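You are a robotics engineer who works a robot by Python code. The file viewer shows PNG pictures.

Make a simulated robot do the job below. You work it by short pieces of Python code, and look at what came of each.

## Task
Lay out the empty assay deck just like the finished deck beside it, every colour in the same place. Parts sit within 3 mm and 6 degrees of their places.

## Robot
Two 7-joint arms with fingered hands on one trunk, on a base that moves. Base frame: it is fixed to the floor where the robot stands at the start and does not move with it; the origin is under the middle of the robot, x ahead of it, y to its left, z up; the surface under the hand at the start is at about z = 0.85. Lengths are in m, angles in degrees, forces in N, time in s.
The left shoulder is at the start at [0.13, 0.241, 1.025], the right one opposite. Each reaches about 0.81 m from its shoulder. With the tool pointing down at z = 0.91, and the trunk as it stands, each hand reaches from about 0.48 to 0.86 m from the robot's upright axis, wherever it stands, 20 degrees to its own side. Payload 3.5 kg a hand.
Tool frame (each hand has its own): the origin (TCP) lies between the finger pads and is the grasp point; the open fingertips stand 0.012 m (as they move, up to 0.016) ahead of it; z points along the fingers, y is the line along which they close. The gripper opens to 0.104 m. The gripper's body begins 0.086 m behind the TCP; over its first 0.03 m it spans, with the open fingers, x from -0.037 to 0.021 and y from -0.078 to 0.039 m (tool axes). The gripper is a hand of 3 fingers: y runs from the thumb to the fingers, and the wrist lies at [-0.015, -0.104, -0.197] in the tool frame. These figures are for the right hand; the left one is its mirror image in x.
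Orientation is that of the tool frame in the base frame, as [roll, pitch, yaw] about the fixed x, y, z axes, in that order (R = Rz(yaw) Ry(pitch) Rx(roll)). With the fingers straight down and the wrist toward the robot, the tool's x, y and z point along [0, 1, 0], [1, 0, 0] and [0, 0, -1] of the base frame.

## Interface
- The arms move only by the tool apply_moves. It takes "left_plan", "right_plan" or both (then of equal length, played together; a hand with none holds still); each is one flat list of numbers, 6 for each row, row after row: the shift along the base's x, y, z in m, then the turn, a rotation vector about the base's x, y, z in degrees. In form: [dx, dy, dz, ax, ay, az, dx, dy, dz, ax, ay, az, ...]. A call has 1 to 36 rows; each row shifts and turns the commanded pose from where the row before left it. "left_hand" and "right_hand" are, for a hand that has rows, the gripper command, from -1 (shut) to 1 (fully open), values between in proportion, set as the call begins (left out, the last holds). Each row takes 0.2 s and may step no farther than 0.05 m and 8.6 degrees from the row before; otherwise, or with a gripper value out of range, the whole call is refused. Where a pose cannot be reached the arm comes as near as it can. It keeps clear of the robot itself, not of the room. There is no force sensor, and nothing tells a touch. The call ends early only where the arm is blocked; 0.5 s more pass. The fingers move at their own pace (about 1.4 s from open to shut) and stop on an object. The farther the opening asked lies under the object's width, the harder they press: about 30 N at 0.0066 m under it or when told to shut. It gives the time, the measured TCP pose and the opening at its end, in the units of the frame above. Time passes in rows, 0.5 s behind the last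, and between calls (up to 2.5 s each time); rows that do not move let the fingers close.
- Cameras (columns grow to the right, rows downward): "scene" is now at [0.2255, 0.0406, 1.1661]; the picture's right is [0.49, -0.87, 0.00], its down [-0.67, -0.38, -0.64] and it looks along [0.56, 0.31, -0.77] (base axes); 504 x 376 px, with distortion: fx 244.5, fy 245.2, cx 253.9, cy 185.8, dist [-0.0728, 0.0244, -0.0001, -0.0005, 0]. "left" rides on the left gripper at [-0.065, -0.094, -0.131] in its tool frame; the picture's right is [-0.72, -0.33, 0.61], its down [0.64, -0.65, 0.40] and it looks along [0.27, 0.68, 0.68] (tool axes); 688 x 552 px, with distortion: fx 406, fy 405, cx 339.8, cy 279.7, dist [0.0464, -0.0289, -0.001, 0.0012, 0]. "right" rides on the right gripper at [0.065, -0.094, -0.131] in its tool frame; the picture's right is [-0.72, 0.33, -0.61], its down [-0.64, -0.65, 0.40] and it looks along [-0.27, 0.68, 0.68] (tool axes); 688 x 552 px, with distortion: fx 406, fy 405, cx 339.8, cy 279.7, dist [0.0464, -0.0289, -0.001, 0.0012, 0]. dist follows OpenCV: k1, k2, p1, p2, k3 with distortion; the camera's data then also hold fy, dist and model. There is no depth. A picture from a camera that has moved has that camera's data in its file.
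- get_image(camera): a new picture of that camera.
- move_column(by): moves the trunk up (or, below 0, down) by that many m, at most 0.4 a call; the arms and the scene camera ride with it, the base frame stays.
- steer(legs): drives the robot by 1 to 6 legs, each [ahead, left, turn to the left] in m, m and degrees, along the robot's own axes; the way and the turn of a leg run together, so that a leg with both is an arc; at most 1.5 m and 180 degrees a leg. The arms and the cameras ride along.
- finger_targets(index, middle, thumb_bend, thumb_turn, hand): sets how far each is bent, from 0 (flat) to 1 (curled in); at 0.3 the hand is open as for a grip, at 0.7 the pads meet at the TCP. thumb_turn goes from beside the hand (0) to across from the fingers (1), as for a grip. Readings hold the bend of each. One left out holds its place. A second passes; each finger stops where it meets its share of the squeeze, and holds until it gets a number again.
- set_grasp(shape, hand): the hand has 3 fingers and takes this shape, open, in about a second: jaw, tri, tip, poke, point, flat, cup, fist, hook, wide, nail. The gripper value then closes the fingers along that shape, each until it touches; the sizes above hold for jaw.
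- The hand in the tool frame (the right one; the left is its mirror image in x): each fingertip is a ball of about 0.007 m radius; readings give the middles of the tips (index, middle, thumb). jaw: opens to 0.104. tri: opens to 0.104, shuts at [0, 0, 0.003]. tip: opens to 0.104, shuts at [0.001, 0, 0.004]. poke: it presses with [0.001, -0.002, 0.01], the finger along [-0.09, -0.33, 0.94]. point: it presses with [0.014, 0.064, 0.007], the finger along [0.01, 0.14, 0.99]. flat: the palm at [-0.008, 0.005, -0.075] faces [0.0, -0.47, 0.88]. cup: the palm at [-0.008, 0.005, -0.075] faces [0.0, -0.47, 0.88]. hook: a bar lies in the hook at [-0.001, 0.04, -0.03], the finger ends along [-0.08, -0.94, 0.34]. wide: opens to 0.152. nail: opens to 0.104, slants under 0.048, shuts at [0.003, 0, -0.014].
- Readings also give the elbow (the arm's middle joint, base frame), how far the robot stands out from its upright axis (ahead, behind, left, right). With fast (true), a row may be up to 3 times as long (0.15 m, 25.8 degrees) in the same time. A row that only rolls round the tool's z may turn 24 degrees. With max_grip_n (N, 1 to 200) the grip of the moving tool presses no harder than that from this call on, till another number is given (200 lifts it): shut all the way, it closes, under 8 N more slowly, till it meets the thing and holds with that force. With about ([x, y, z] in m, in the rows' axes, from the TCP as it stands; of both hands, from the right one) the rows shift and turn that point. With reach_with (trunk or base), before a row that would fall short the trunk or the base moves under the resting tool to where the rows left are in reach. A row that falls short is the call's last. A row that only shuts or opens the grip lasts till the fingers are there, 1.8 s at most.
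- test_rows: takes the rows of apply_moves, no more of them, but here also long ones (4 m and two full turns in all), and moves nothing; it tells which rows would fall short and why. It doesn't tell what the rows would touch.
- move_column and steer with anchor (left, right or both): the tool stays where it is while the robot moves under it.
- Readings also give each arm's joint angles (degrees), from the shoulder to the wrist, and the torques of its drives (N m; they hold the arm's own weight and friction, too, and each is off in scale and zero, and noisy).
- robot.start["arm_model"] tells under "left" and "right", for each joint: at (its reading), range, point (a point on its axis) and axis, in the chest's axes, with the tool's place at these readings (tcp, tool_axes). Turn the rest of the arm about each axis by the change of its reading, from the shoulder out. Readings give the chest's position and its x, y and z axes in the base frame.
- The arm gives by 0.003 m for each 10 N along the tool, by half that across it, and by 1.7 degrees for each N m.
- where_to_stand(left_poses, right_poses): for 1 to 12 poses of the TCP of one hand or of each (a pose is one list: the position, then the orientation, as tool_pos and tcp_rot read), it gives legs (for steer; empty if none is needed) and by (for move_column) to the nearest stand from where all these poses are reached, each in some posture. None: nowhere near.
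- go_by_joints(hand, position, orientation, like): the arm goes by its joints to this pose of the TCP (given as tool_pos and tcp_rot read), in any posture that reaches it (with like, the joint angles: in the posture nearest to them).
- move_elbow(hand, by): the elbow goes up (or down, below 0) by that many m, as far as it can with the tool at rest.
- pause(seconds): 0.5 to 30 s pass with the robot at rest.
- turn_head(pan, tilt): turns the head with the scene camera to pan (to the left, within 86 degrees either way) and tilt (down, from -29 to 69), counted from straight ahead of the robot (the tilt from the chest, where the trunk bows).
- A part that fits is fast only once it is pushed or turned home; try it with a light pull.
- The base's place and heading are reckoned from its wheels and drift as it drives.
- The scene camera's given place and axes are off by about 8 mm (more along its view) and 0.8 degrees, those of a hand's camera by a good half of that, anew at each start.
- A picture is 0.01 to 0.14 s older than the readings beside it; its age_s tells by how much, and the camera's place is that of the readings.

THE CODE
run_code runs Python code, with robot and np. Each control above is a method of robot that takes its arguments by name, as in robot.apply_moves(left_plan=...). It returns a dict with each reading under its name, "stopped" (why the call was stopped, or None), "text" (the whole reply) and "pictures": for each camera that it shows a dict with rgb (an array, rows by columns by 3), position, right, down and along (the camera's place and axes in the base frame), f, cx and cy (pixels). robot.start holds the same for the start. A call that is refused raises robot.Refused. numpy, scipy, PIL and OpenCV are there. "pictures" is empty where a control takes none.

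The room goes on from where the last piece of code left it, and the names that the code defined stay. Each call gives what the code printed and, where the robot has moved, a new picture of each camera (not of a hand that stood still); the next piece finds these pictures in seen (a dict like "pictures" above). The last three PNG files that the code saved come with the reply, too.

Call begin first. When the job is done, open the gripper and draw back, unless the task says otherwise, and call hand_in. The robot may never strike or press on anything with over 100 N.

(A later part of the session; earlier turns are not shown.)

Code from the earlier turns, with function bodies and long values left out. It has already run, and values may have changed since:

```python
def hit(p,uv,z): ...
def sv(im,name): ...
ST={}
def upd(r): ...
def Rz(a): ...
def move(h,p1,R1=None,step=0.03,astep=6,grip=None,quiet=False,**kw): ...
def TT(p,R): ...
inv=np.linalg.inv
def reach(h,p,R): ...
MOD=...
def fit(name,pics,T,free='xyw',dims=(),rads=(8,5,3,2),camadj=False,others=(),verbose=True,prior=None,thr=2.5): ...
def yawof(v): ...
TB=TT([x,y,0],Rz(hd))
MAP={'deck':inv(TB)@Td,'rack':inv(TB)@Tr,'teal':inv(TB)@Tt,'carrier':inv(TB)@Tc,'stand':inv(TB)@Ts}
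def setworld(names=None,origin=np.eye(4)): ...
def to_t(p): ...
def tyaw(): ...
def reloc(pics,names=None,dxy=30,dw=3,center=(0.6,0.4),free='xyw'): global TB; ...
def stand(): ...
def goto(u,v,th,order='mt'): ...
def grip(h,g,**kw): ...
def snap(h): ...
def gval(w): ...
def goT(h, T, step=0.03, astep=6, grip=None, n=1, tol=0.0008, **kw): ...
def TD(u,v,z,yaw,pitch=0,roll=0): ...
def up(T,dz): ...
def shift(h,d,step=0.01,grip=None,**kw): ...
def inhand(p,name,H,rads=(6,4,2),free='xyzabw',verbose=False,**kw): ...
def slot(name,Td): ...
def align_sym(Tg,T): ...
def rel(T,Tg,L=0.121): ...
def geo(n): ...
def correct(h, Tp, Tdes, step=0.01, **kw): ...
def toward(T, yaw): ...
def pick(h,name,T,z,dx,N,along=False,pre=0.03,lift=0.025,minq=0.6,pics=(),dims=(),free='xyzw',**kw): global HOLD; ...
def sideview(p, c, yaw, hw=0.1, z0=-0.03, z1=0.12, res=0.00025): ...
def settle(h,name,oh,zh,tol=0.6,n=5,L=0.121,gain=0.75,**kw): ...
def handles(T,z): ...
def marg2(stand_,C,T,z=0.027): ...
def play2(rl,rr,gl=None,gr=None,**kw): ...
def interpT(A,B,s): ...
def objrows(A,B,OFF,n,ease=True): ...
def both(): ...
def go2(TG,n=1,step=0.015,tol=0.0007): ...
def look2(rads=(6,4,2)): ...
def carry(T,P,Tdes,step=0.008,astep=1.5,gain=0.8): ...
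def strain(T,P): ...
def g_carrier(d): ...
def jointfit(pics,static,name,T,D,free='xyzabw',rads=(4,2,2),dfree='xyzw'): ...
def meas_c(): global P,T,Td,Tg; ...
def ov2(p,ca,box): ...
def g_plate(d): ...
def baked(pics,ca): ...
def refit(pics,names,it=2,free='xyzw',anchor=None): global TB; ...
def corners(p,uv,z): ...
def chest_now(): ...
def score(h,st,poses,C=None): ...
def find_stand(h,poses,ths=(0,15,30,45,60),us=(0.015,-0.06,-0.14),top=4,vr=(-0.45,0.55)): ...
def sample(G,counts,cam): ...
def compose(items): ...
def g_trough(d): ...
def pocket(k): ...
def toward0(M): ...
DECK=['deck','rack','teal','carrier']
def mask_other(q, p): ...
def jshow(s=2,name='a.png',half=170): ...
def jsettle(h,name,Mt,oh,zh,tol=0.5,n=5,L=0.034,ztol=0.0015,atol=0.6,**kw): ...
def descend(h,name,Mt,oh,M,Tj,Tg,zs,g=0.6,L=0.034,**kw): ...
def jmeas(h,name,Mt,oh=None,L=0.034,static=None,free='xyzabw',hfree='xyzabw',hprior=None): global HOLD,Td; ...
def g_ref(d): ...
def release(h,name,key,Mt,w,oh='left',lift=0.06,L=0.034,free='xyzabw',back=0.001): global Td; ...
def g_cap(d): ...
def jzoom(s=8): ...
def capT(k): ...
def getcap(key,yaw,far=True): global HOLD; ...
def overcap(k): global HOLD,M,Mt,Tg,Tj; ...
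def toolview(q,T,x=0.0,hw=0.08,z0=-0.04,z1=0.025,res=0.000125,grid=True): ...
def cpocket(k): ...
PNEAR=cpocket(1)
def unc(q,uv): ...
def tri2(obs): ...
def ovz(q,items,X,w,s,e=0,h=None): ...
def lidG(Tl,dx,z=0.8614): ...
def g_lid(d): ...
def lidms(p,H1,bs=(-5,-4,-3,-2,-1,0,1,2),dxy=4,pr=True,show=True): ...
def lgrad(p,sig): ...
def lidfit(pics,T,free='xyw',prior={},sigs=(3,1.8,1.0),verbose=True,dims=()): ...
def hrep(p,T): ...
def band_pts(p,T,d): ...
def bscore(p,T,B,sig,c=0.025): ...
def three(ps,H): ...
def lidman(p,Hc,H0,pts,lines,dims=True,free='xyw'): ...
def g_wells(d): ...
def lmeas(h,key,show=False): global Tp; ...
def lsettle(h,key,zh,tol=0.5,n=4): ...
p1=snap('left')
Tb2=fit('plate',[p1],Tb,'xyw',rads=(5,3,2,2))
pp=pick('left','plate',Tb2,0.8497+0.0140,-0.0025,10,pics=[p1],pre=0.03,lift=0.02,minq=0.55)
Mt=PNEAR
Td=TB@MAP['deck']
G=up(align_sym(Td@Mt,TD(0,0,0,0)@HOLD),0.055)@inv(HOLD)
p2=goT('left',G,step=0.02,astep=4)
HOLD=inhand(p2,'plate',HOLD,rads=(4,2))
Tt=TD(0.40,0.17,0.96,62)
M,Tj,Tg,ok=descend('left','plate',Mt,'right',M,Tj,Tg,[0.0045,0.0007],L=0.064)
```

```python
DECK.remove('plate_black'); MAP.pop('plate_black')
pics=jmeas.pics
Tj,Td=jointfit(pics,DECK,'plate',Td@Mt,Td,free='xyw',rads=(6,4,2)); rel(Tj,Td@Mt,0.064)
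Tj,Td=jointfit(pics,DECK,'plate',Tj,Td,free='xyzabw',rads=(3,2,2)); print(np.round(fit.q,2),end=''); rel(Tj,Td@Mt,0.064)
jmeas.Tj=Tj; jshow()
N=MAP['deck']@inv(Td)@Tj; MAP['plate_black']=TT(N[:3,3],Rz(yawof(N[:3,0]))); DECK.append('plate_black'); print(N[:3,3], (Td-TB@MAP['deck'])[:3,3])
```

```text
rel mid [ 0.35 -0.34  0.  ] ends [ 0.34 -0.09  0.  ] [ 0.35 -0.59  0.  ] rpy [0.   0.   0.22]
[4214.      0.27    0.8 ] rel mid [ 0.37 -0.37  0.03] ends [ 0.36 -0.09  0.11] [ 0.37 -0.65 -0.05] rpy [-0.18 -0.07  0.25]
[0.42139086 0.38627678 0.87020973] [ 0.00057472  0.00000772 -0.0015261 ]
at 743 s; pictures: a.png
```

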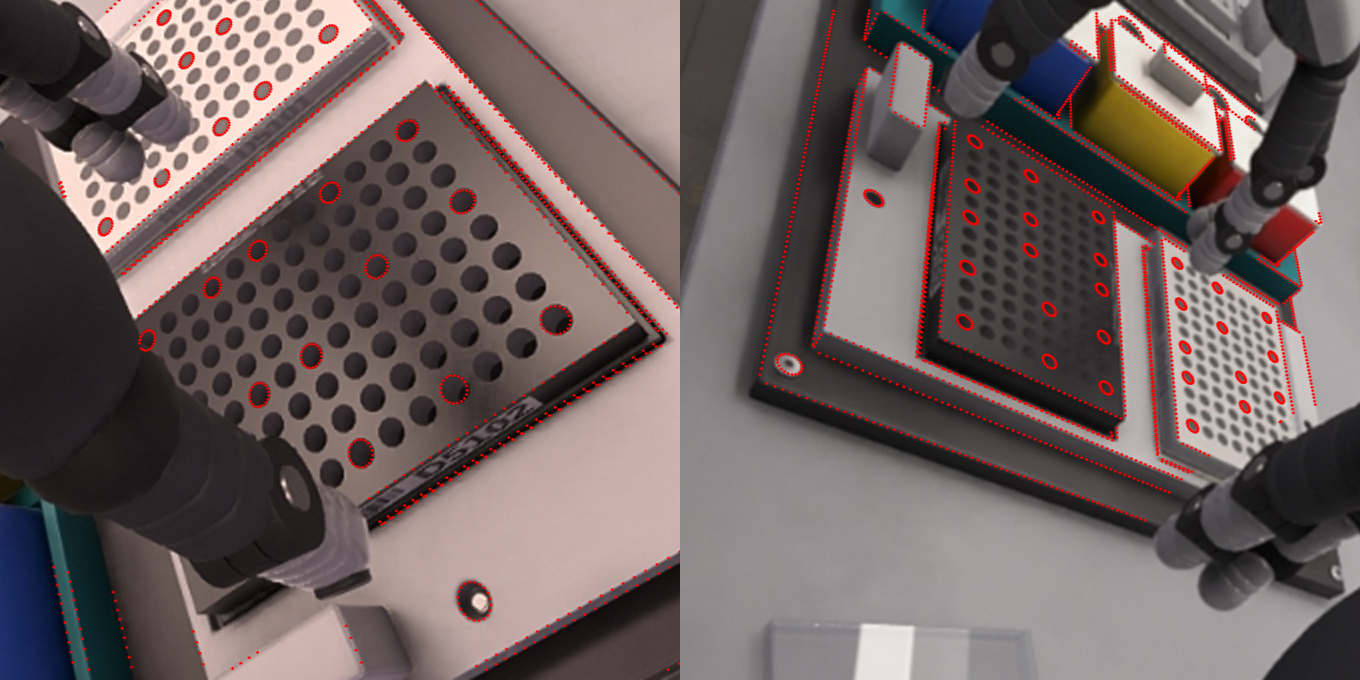

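```python
pr=snap('right')
cs=np.array([np.ravel(hit(pr,uv,0.859)) for uv in [(159,311),(291,314)]]); print(to_t(cs),np.linalg.norm(cs[0]-cs[1]))
ax=cs[1]-cs[0]; ax/=np.linalg.norm(ax); lx=np.array([-ax[1],ax[0],0]); c=cs.mean(0)-lx*0.064
Tl=TT([c[0],c[1],0.8497],Rz(yawof(lx))); MOD['lid'][1].update(L=128.8,W=86.4,H=9.2,t=1.0)
Tl=lidfit([pr],Tl); print(to_t(Tl[:3,3]),yawof(Tl[:3,0])-tyaw()); LA=inv(TB)@Tl
sv(ovz(pr,[('lid',Tl)],Tl[:3,3],330,3,3),'a.png')
yl=yawof(LA[:3,0])-90
o=find_stand('right',[(LA[0,3],LA[1,3],0.861,yl),(LA[0,3],LA[1,3],0.93,yl),(0.4217,0.384,0.888,0),(0.4217,0.384,0.95,0)],ths=(0,10,20,30,40),us=(-0.12,-0.18,-0.24,-0.3),top=8,vr=(-0.3,0.3))
```

```text
[[0.3484906  0.21804698 0.859     ]
 [0.43458803 0.23572931 0.859     ]] 0.08789443880867671
lid score 0.584 moved [-0.88  0.36 -1.19]
[0.40361866 0.16471925 0.8497    ] 100.4117462961151
[(38, -0.3, 0.52, 0), (35, -0.3, 0.47, 0), (34, -0.3, 0.52, 10), (33, -0.3, 0.52, 30), (33, -0.3, 0.52, 20), (33, -0.3, 0.47, 10), (33, -0.3, 0.42, 10), (33, -0.3, 0.37, 10)]
at 743 s; pictures: a.png
```

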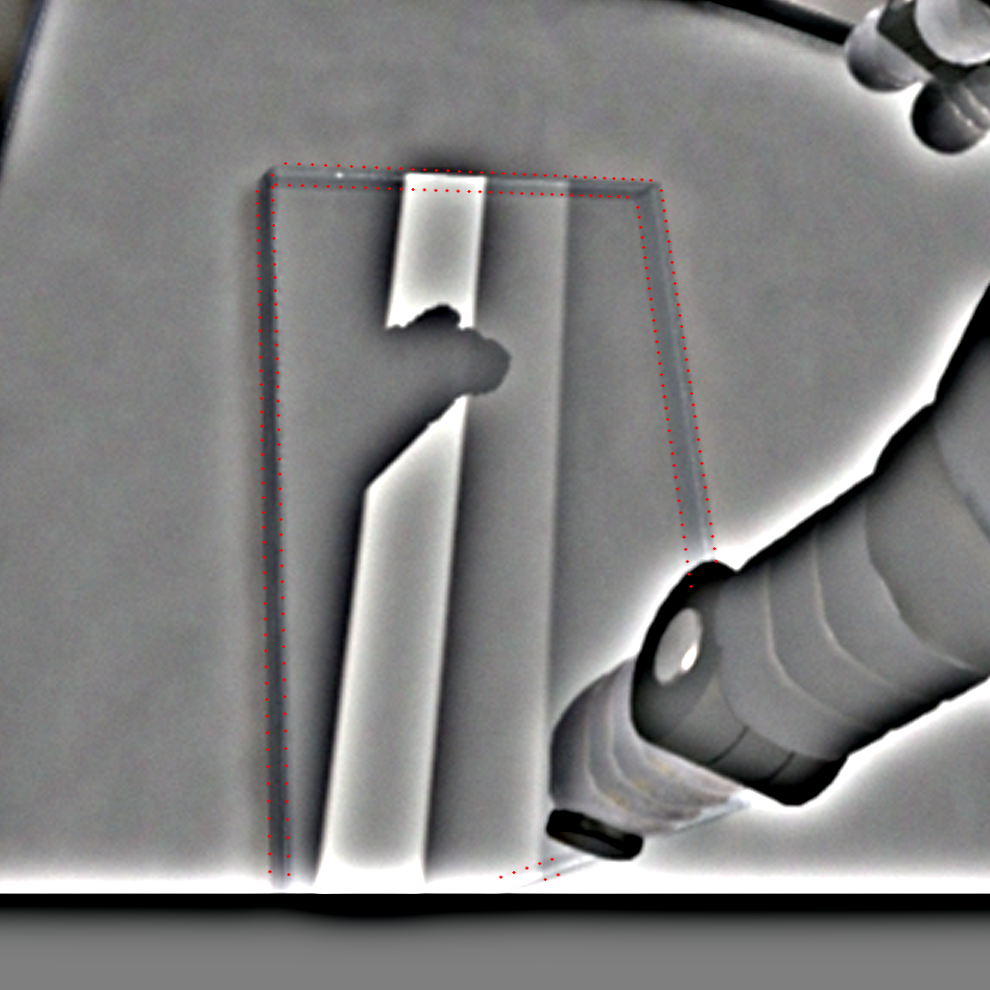

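```python
shift('left',[0,0,0.09],0.02); shift('right',[0,0,0.06],0.02)
Tt=TD(0.44,0.0,1.02,15); move('right',Tt[:3,3],Tt[:3,:3])
goto(-0.28,0.40,10)
upd(robot.turn_head(pan=-18,tilt=32))
reloc([snap('right')],names=DECK+['stand'],dxy=24,dw=2.25); print(stand())
Tl=toward(TB@LA,100); G=lidG(Tl,0.0025,0.8615)
Tt=up(G,0.085); print(reach('right',Tt[:3,3],Tt[:3,:3])); move('right',Tt[:3,3],Tt[:3,:3],grip=gval(0.092)); p1=snap('right')
T1=lidfit([p1],Tl); pa=goT('right',up(lidG(T1,0.0025,0.8615),0.03),step=0.02); T1=lidfit([p1,pa],T1,sigs=(2,1.3,0.8)); print(ST['right_fingertips'])
sv(ovz(pa,[('lid',T1)],T1[:3,3],380,3,3),'a.png')
```

```text
right err [-1.2  0.1  0.3] [ 0.4   0.08 -0.07] q [108.3, 32.8, -68.7, 111.2, 68.1, -94.6, 62.0] w 0.0965
stand [-0.282  0.409 10.235] out [0.616, 0.24, 0.569, 0.449]
reloc shift [-4.3  5.8  0. ] -0.08 q [2737.      0.21    0.87]
[-0.27929402  0.40083624 10.31396572]
(np.float64(0.0), 42, array([ 98.,  60., -70.,  94.,  68., -73.,  33.]))
right err [0.5 0.5 0.9] [-0.05  0.41  0.1 ] q [94.7, 59.2, -65.9, 92.6, 66.6, -74.3, 31.7] w 0.0938
lid score 0.629 moved [-0.57  1.1   0.19]
right at [0.402  0.1688 0.8911] err [-0.8  0.3 -0.4] [ 0.01  0.11 -0.18] q [ 90  61 -70  95  63 -67  35] w 0.0938
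lid score 0.642 moved [ 0.19 -0.06 -0.3 ]
[[0.0062, 0.053, 0.0045], [-0.0108, 0.0528, 0.004], [0.0001, -0.0544, 0.0034]]
at 755 s; pictures: scene, right, left, a.png
```

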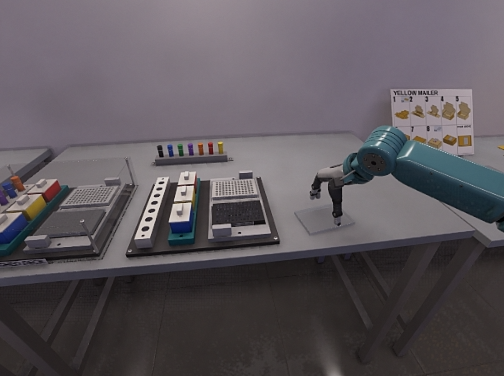

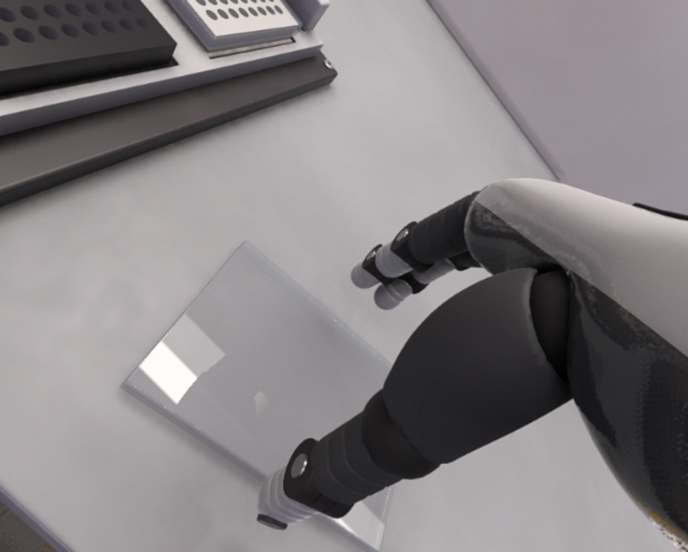

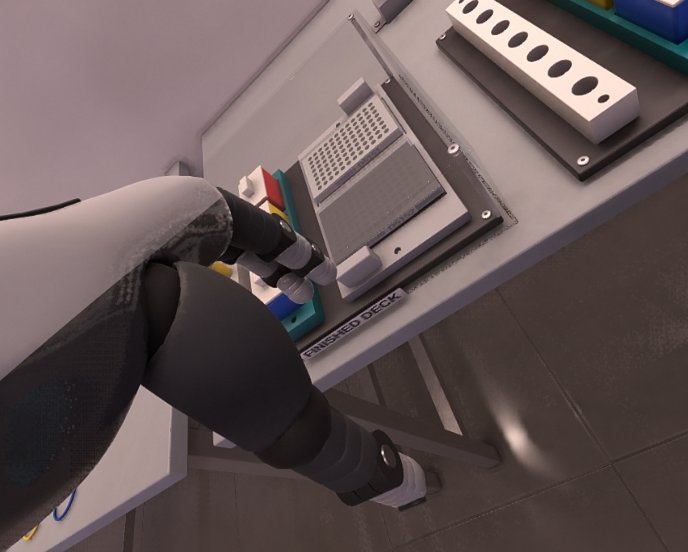

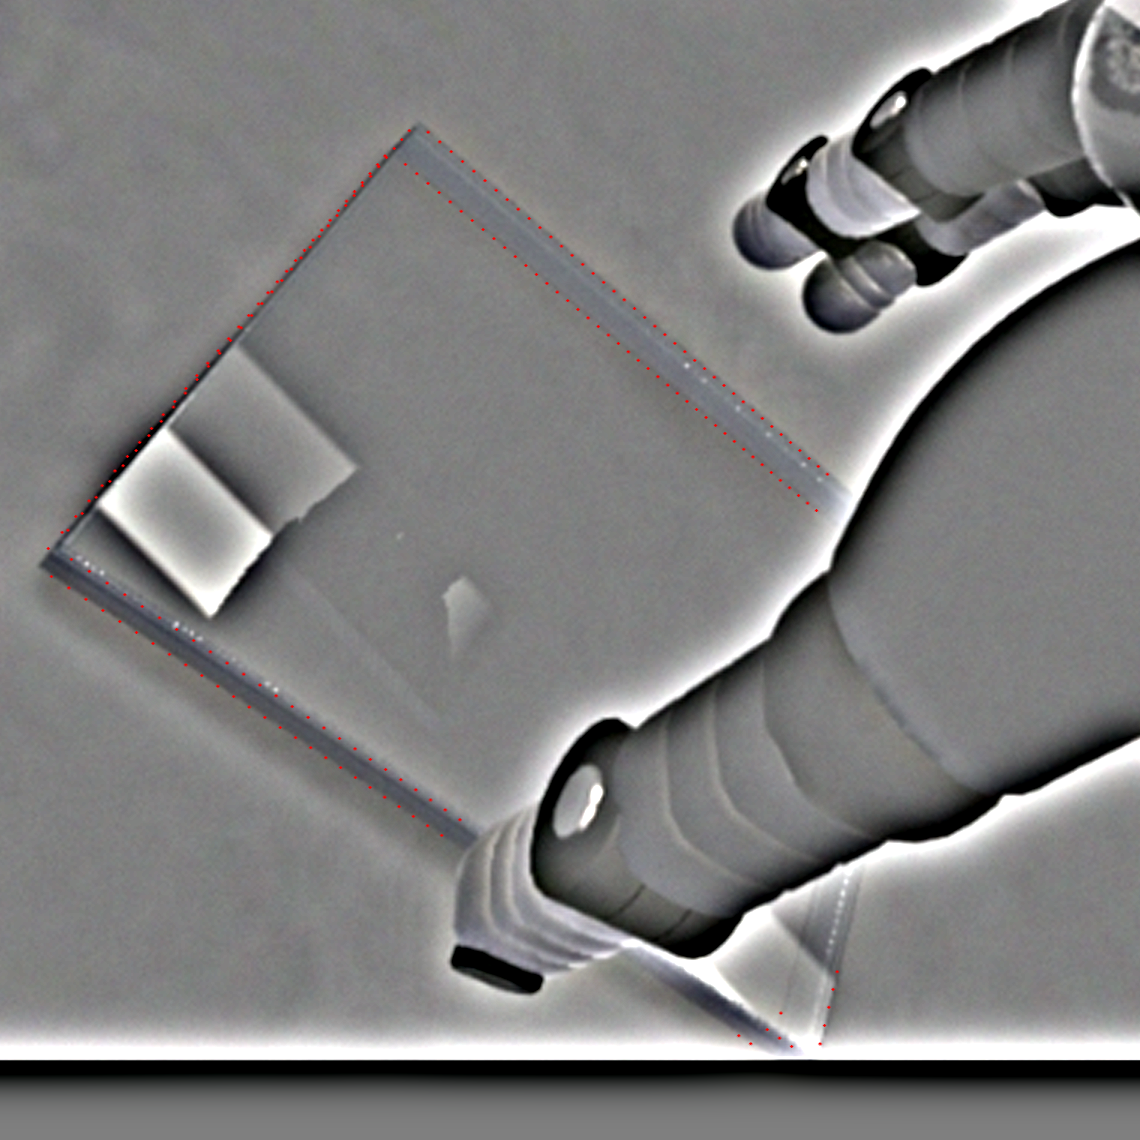

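```python
setworld(DECK,MAP['deck']); Dz=fit('world',[p1,pa],TB@MAP['deck'],'xyzw',rads=(3,2),camadj=True); dz=Dz[2,3]-MAP['deck'][2,3]; print('dz',dz)
dz=float(np.clip(dz,-0.001,0.001))*0.5
G=lidG(T1,0.0025,0.8617+dz)
pb=goT('right',up(G,0.011),step=0.005,n=2)
pb=goT('right',G,step=0.003,n=1); print(ST['right_fingertips'])
if pb['T'][2,3]>G[2,3]+0.0006: shift('right',[0,0,G[2,3]-pb['T'][2,3]],0.002); pb=snap('right'); print(pb['T'][2,3])
H0=hrep(pb,T1)
grip('right',-1,max_grip_n=7); upd(robot.pause(seconds=0.8)); print(ST['right_grip_width'],ST['right_fingertips'])
pc=snap('right'); print(pc['T'][2,3]); H1=hrep(pc,T1)
shift('right',[0,0,0.012],0.003)
pd=snap('right'); print(ST['right_grip_width'],ST['right_fingertips'])
sv(three([pb,pc,pd],H1),'a.png')
```

```text
world n 1758 med|r| 0.23 in<0.7 0.92 pos(r) [ 0.756  -0.0684  0.8599] rpy(r) [  0.     0.   -10.11] sd [0.45 0.4  0.44 0.06]
dz -0.0006402037617204703
right at [0.4023 0.1677 0.8714] err [-0.5 -0.6 -0.9] [0.08 0.1  0.24] q [ 87  61 -70  94  62 -64  36] w 0.0938
right at [0.4028 0.169  0.8618] err [-0.3  0.6  0.5] [ 0.04  0.27 -0.37] q [ 86  60 -70  94  60 -63  37] w 0.0938
[[0.0062, 0.053, 0.0045], [-0.0108, 0.0528, 0.004], [0.0001, -0.0544, 0.0034]]
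   in tool [-3.2  0.  12.1] [ 0.27 -0.13 -0.37]
0.0882 [[0.0058, 0.0485, 0.0051], [-0.0109, 0.0508, 0.0038], [0.0, -0.0506, 0.0037]]
0.8619740866044908
   in tool [-3.3 -0.2 12.3] [ 0.36 -0.09 -0.29]
0.0882 [[0.0058, 0.0485, 0.0051], [-0.0109, 0.0508, 0.0038], [0.0, -0.0506, 0.0037]]
at 761 s; pictures: scene, right, a.png
```

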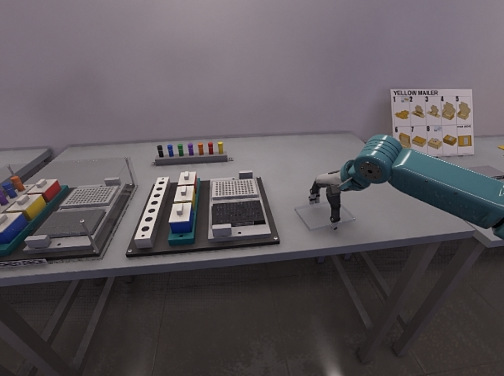

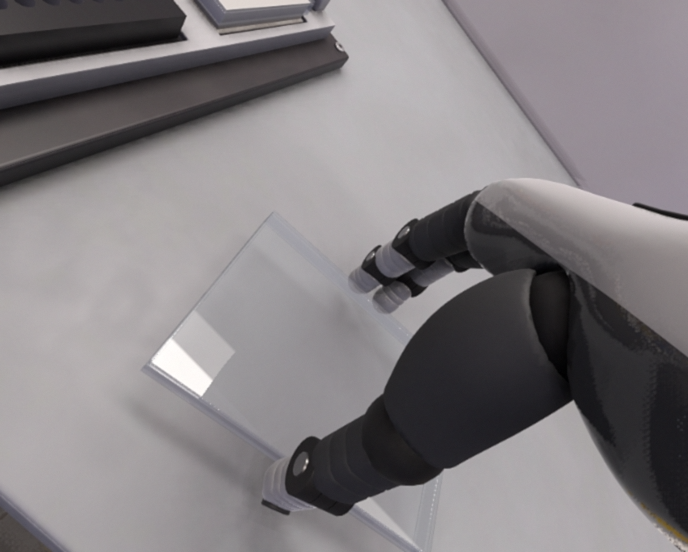

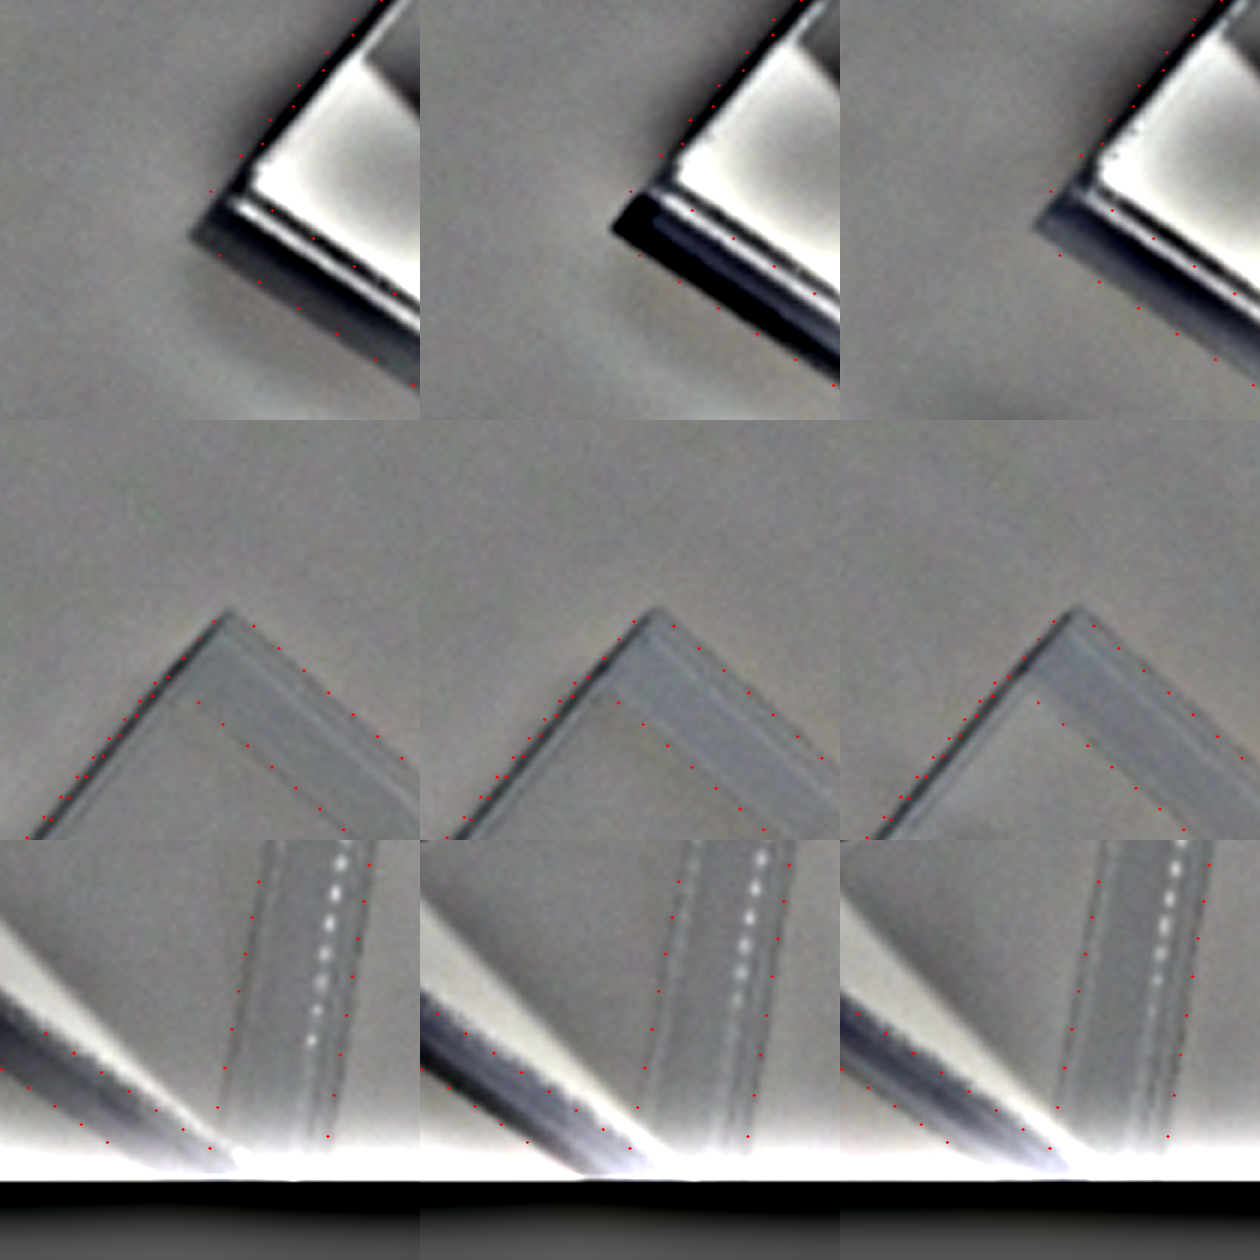

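```python
pts=[(0,(192,225),(1,1,0)),(1,(237,185),(1,-1,1)),(1,(187,260),(1,-1,2))]
lines=[(0,(420,385),(1,1,0),(-1,1,0)),(1,(420,345),(1,-1,1),(-1,-1,1)),(1,(362,420),(1,-1,2),(-1,-1,2)),
 (2,(375,0),(-1,1,1),(-1,-1,1)),(2,(330,300),(-1,1,1),(-1,-1,1)),(2,(265,0),(-1,1,2),(-1,-1,2)),(2,(220,280),(-1,1,2),(-1,-1,2)),(2,(0,230),(1,1,0),(-1,1,0))]
HOLD=lidman(pd,H1,H1,pts,lines,dims=False)
ML=TT([0,0,0.0048],np.eye(3))
Tt=TD(0.22,0.56,0.98,-28); print(reach('left',Tt[:3,3],Tt[:3,:3])); move('left',Tt[:3,3],Tt[:3,:3])
shift('right',[0,0,0.052],0.008)
Td=TB@MAP['deck']; Tp=Td@inv(MAP['deck'])@MAP['plate_black']
G=up(align_sym(Tp@ML,TD(0,0,0,0)@HOLD),0.039)@inv(HOLD)
pf=goT('right',G,step=0.012,astep=3); print(ST['right_fingertips'])
def lmeas(h,key,show=False):
    global Tp,Td
    p=snap(h); setworld(DECK,MAP['deck']); Td=fit('world',[p],Td,'xyzw',rads=(4,2,2),verbose=False); print(np.round(fit.q,2),end='')
    Tp=Td@inv(MAP['deck'])@MAP[key]; Tw_=fit('wells',[p],Tp,'xyw',rads=(2,2),verbose=False,thr=1.0); print(' wells',((inv(Tp)@Tw_)[:2,3]*1000).round(1),np.round(fit.q,2),end='')
    Tj=p['T']@HOLD; Tg=align_sym(Tp@ML,Tj); M=rel(Tj,Tg,0.064); lmeas.p=p
    return M,Tj,Tg
M,Tj,Tg=lsettle('right','plate_black',0.026,tol=1,n=2)
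sv(three([pd,pf,lmeas.p],HOLD),'a.png')
```

```text
[-0.3 -0.2  0.2  0.1 -0.7  0.5  0.7 -0.6 -0.1 -0.3 -0.  -0.8  0.3  0.2] {}
   in tool [-3.8  0.  12.3] [ 0.36 -0.09 -0.01]
(np.float64(0.0), 31, array([118.,  38., -89., 113.,  81., -66.,  42.]))
left err [ 0.8 -0.5 -1.3] [0.25 0.13 0.01] q [119.4, 38.0, -90.1, 113.6, 80.9, -65.2, 42.4] w 0.0903
right at [0.4193 0.3895 0.9257] err [-1.9 -0.9 -0.6] [-0.41 -0.07 -0.2 ] q [ 99  23 -75  78  50 -85  62] w 0.0882
[[0.0058, 0.0485, 0.0051], [-0.0109, 0.0508, 0.0038], [0.0, -0.0506, 0.0037]]
[2177.      0.39    0.72] wells [0.3 0. ] [699.     0.44   0.82] rel mid [-1.82  1.76 39.29] ends [-1.82  1.59 38.82] [-1.81  1.94 39.76] rpy [ 0.02  0.42 -0.16]
[2038.      0.41    0.71] wells [0.5 0. ] [608.     0.48   0.78] rel mid [ 0.49 -0.89 25.99] ends [ 0.49 -0.97 26.05] [ 0.49 -0.8  25.93] rpy [-0.06 -0.05 -0.08]
at 770 s; pictures: scene, right, left, a.png
```

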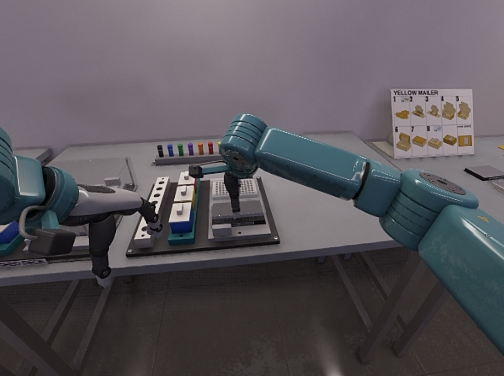

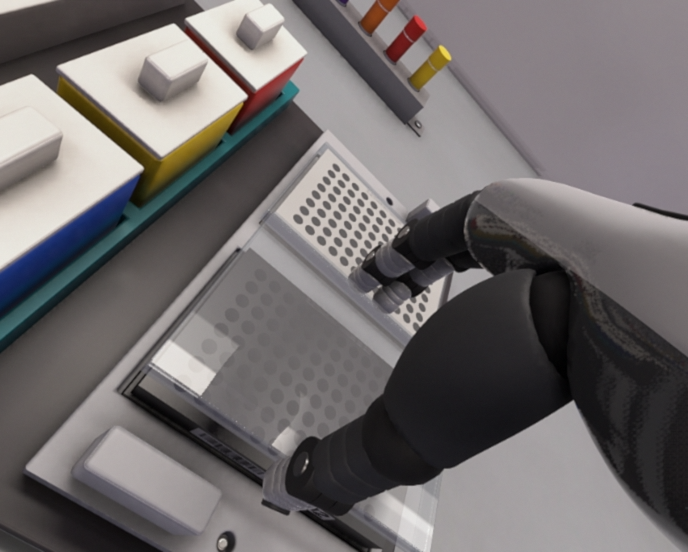

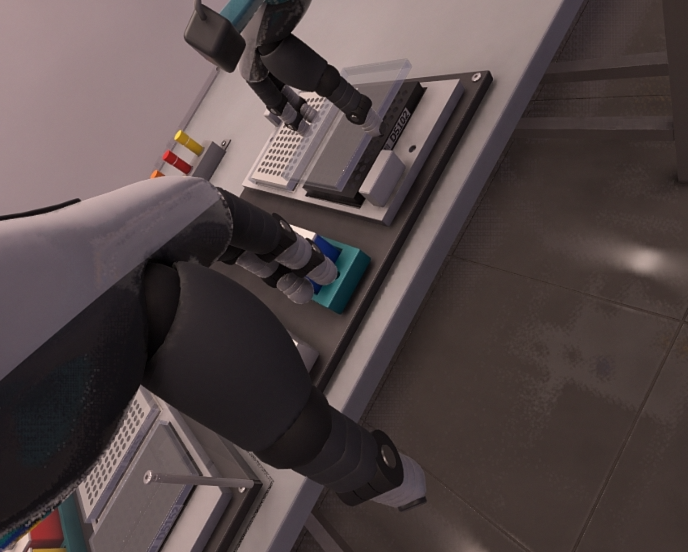

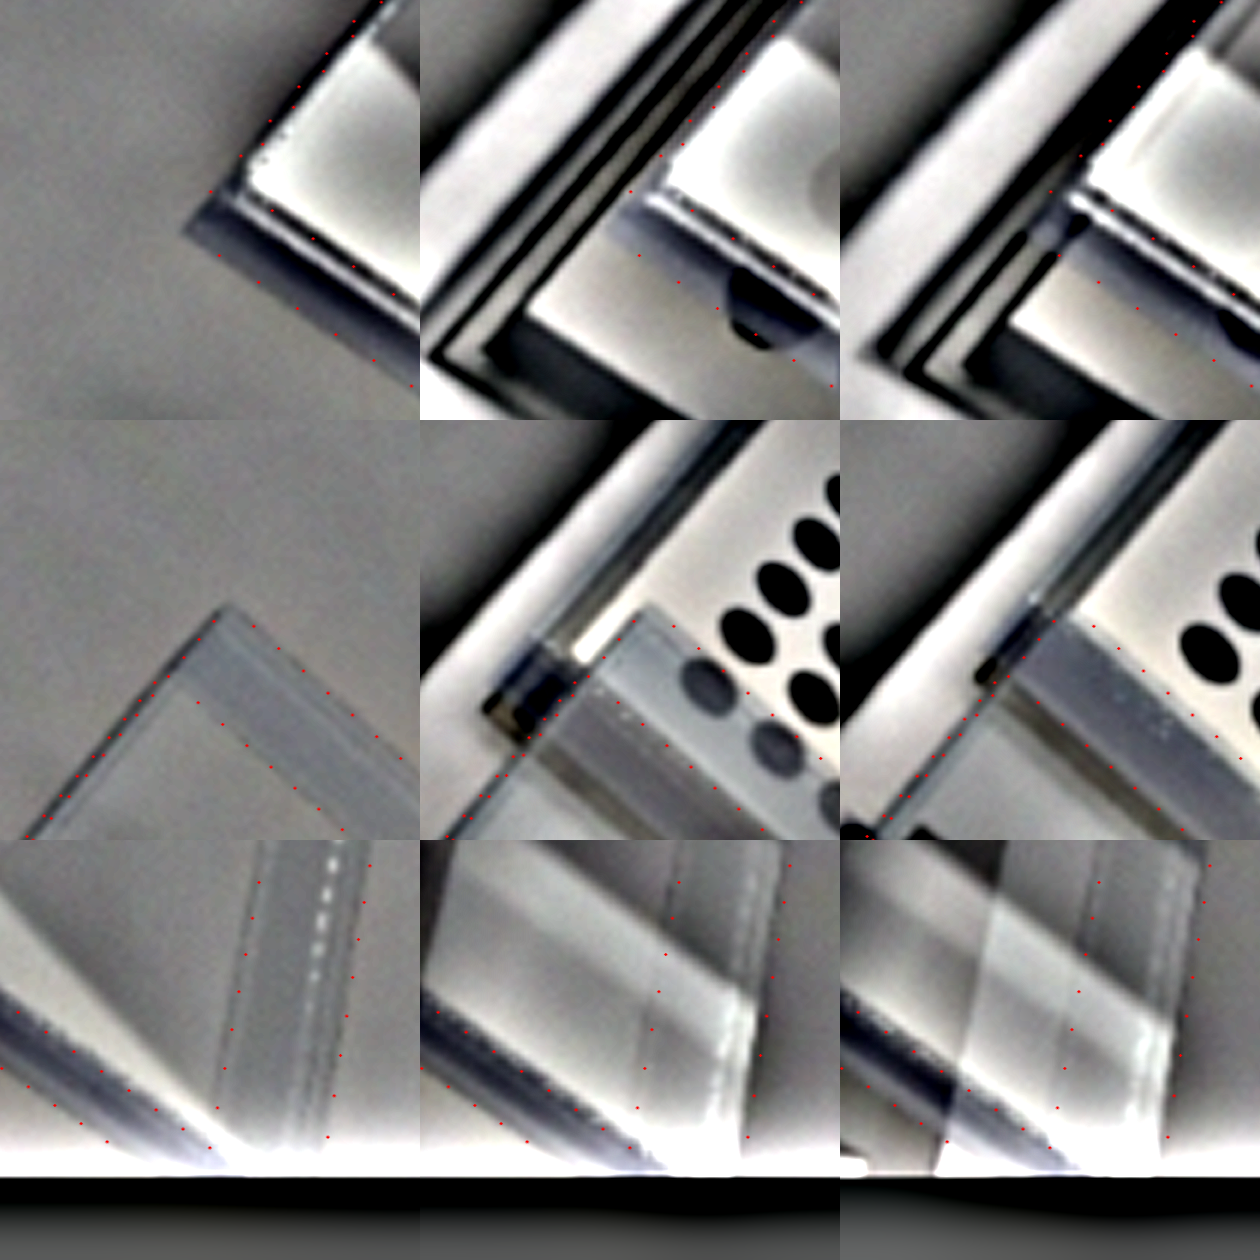

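```python
M,Tj,Tg=lsettle('right','plate_black',0.0125,tol=0.6,n=5)
PS=[lmeas.p]
for z in (0.007,0.003):
    d=up(Tg,z)[:3,3]-Tj[:3,3]; d[:2]*=0.6; shift('right',d,0.002); M,Tj,Tg=lmeas('right','plate_black'); PS.append(lmeas.p); print(ST['right_fingertips'])
sv(three(PS,HOLD),'a.png'); pl=snap('left'); sv(ovz(pl,[],Tj[:3,3],170,6),'b.png')
```

```text
[2041.      0.41    0.71] wells [0.5 0. ] [604.     0.45   0.78] rel mid [ 0.51 -0.89 25.97] ends [ 0.51 -0.98 26.03] [ 0.51 -0.8  25.92] rpy [-0.06 -0.05 -0.08]
[1907.      0.4     0.71] wells [ 0.4 -0. ] [526.     0.43   0.78] rel mid [ 0.03  0.59 12.26] ends [ 0.03  1.17 12.44] [ 0.03  0.02 12.09] rpy [-0.08 -0.16  0.51]
[1871.      0.39    0.7 ] wells [ 0.5 -0.1] [515.     0.52   0.71] rel mid [-0.43 -0.5  12.1 ] ends [-0.43 -0.56 12.16] [-0.43 -0.43 12.04] rpy [-0.05 -0.05 -0.06]
[1900.      0.41    0.68] wells [0.5 0. ] [499.     0.51   0.7 ] rel mid [-0.1   0.5  13.24] ends [-0.1   0.53 13.32] [-0.1   0.48 13.17] rpy [-0.05 -0.07  0.02]
[1809.      0.41    0.67] wells [0.5 0.5] [491.    0.5   0.7] rel mid [ 0.1  -0.61  6.69] ends [ 0.1  -0.61  6.78] [ 0.1  -0.61  6.6 ] rpy [-0.   -0.08  0.  ]
[[0.0058, 0.0485, 0.0051], [-0.0109, 0.0508, 0.0038], [0.0, -0.0506, 0.0037]]
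[1788.      0.41    0.66] wells [0.5 0.5] [475.    0.5   0.7] rel mid [ 0.03 -0.58  3.88] ends [ 0.03 -0.59  3.98] [ 0.03 -0.57  3.78] rpy [ 0.   -0.09 -0.01]
[[0.0058, 0.0485, 0.0051], [-0.0109, 0.0508, 0.0038], [0.0, -0.0506, 0.0037]]
at 774 s; pictures: scene, right, a.png, b.png
```

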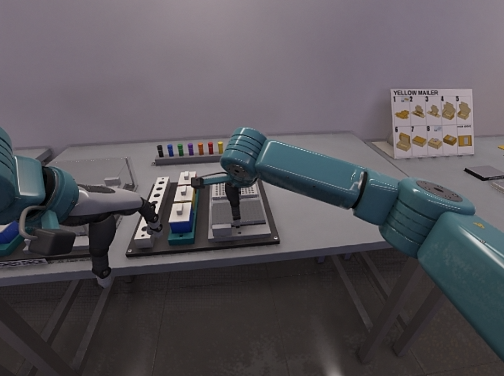

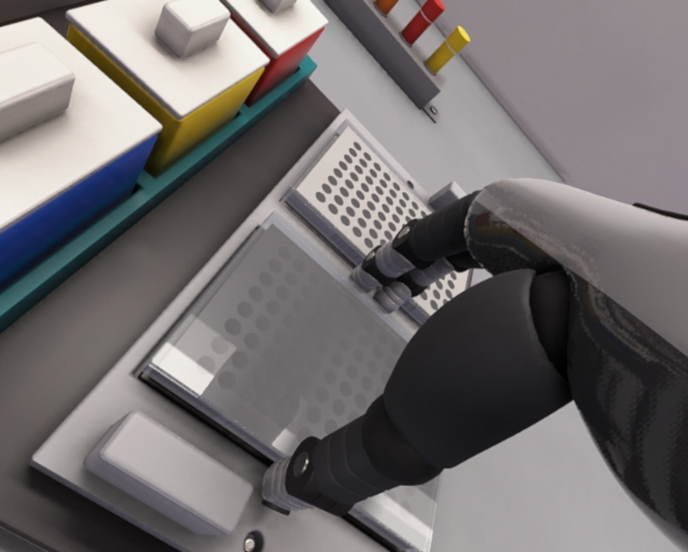

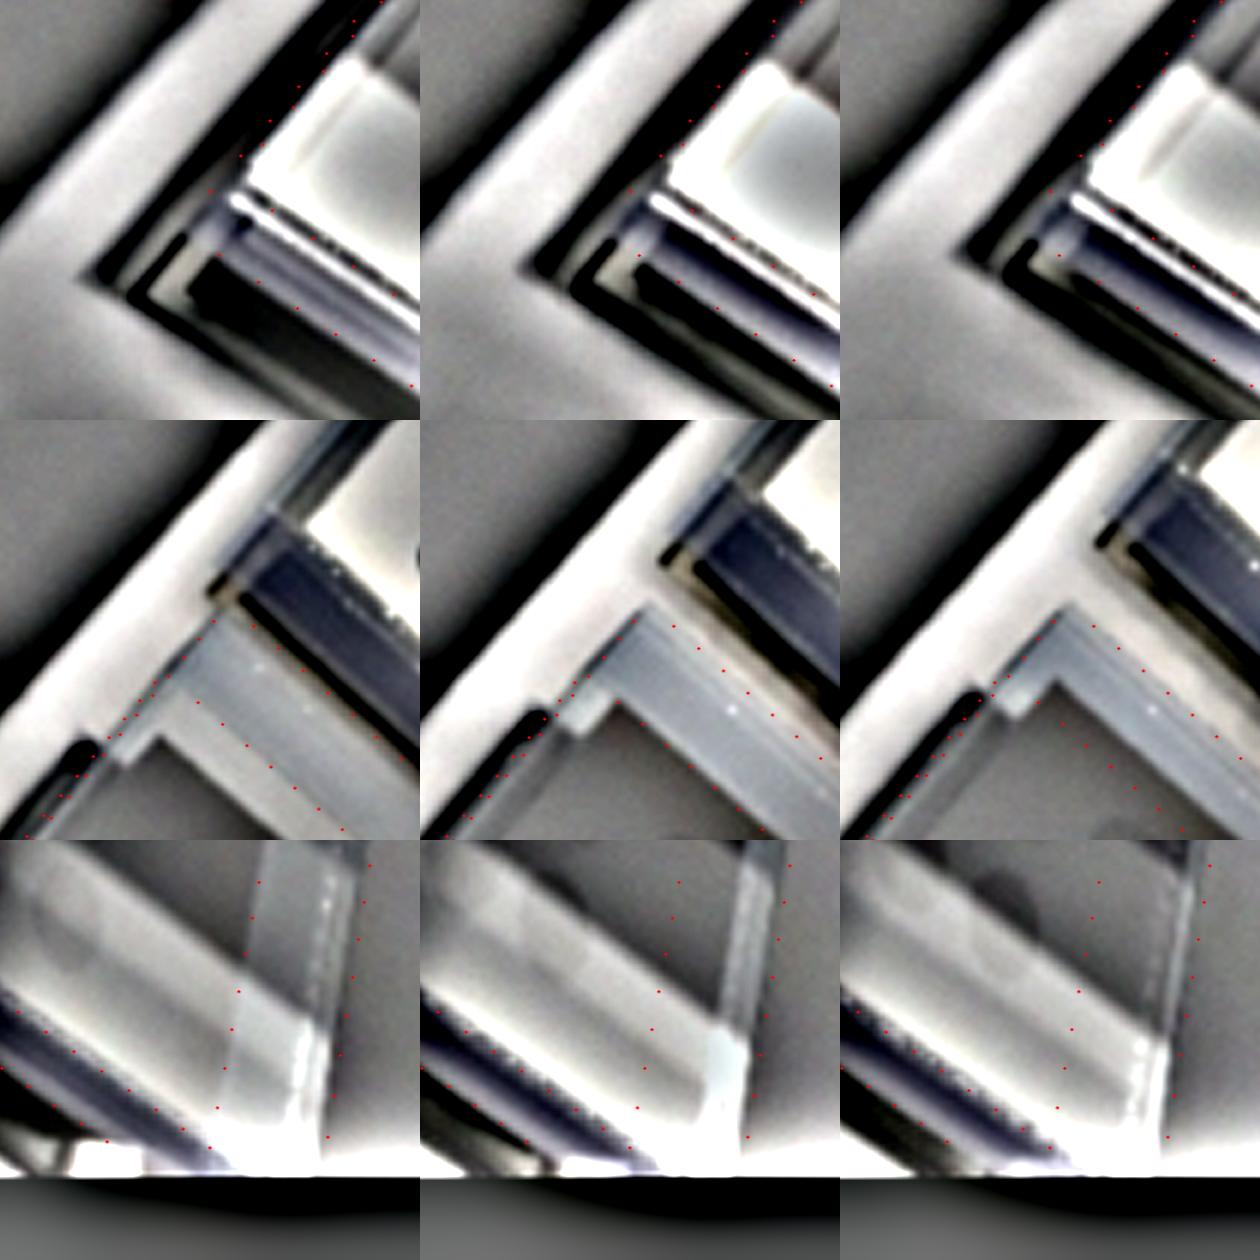

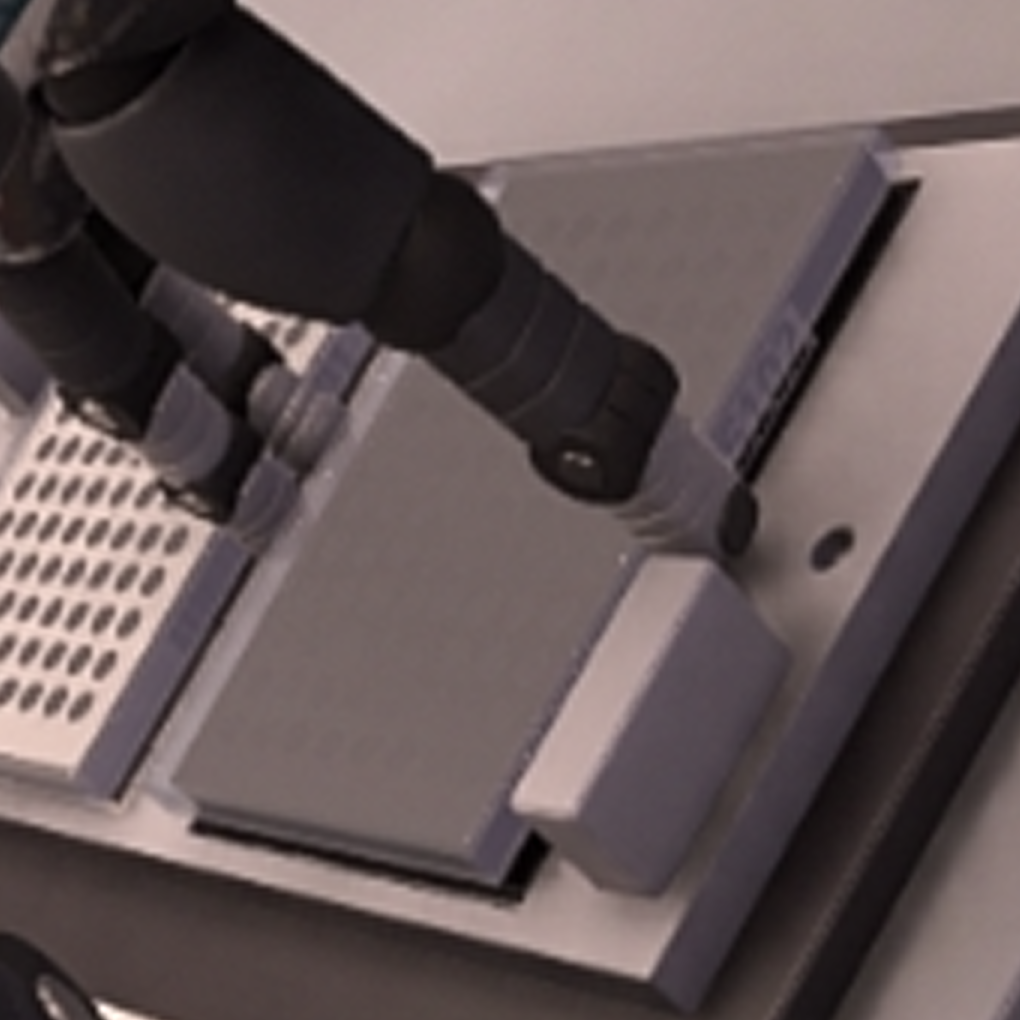

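```python
PS=[lmeas.p]
d=up(Tg,0.0003)[:3,3]-Tj[:3,3]; d[:2]*=0.6; shift('right',d,0.002); M,Tj,Tg=lmeas('right','plate_black'); PS.append(lmeas.p); print(ST['right_fingertips'])
pl0=snap('left')
grip('right',gval(0.0925)); PS.append(snap('right')); print(ST['right_fingertips']); shift('right',[0,0,0.06],0.01)
sv(three(PS,HOLD),'a.png'); pl=snap('left'); sv(np.hstack([ovz(pl0,[],Tj[:3,3]+Rz(tyaw())@[0.04,0,0],200,4),ovz(pl,[],Tj[:3,3]+Rz(tyaw())@[0.04,0,0],200,4)]),'b.png')
```

```text
[1840.      0.45    0.66] wells [0.5 0.5] [569.     0.54   0.71] rel mid [0.33 0.59 1.64] ends [0.33 0.57 1.81] [0.33 0.61 1.47] rpy [-0.09 -0.15 -0.02]
[[0.0058, 0.0485, 0.0051], [-0.0109, 0.0508, 0.0038], [0.0, -0.0506, 0.0037]]
[[0.0072, 0.0508, 0.0044], [-0.0109, 0.0521, 0.004], [0.0004, -0.0516, 0.0027]]
at 776 s; pictures: scene, right, a.png, b.png
```

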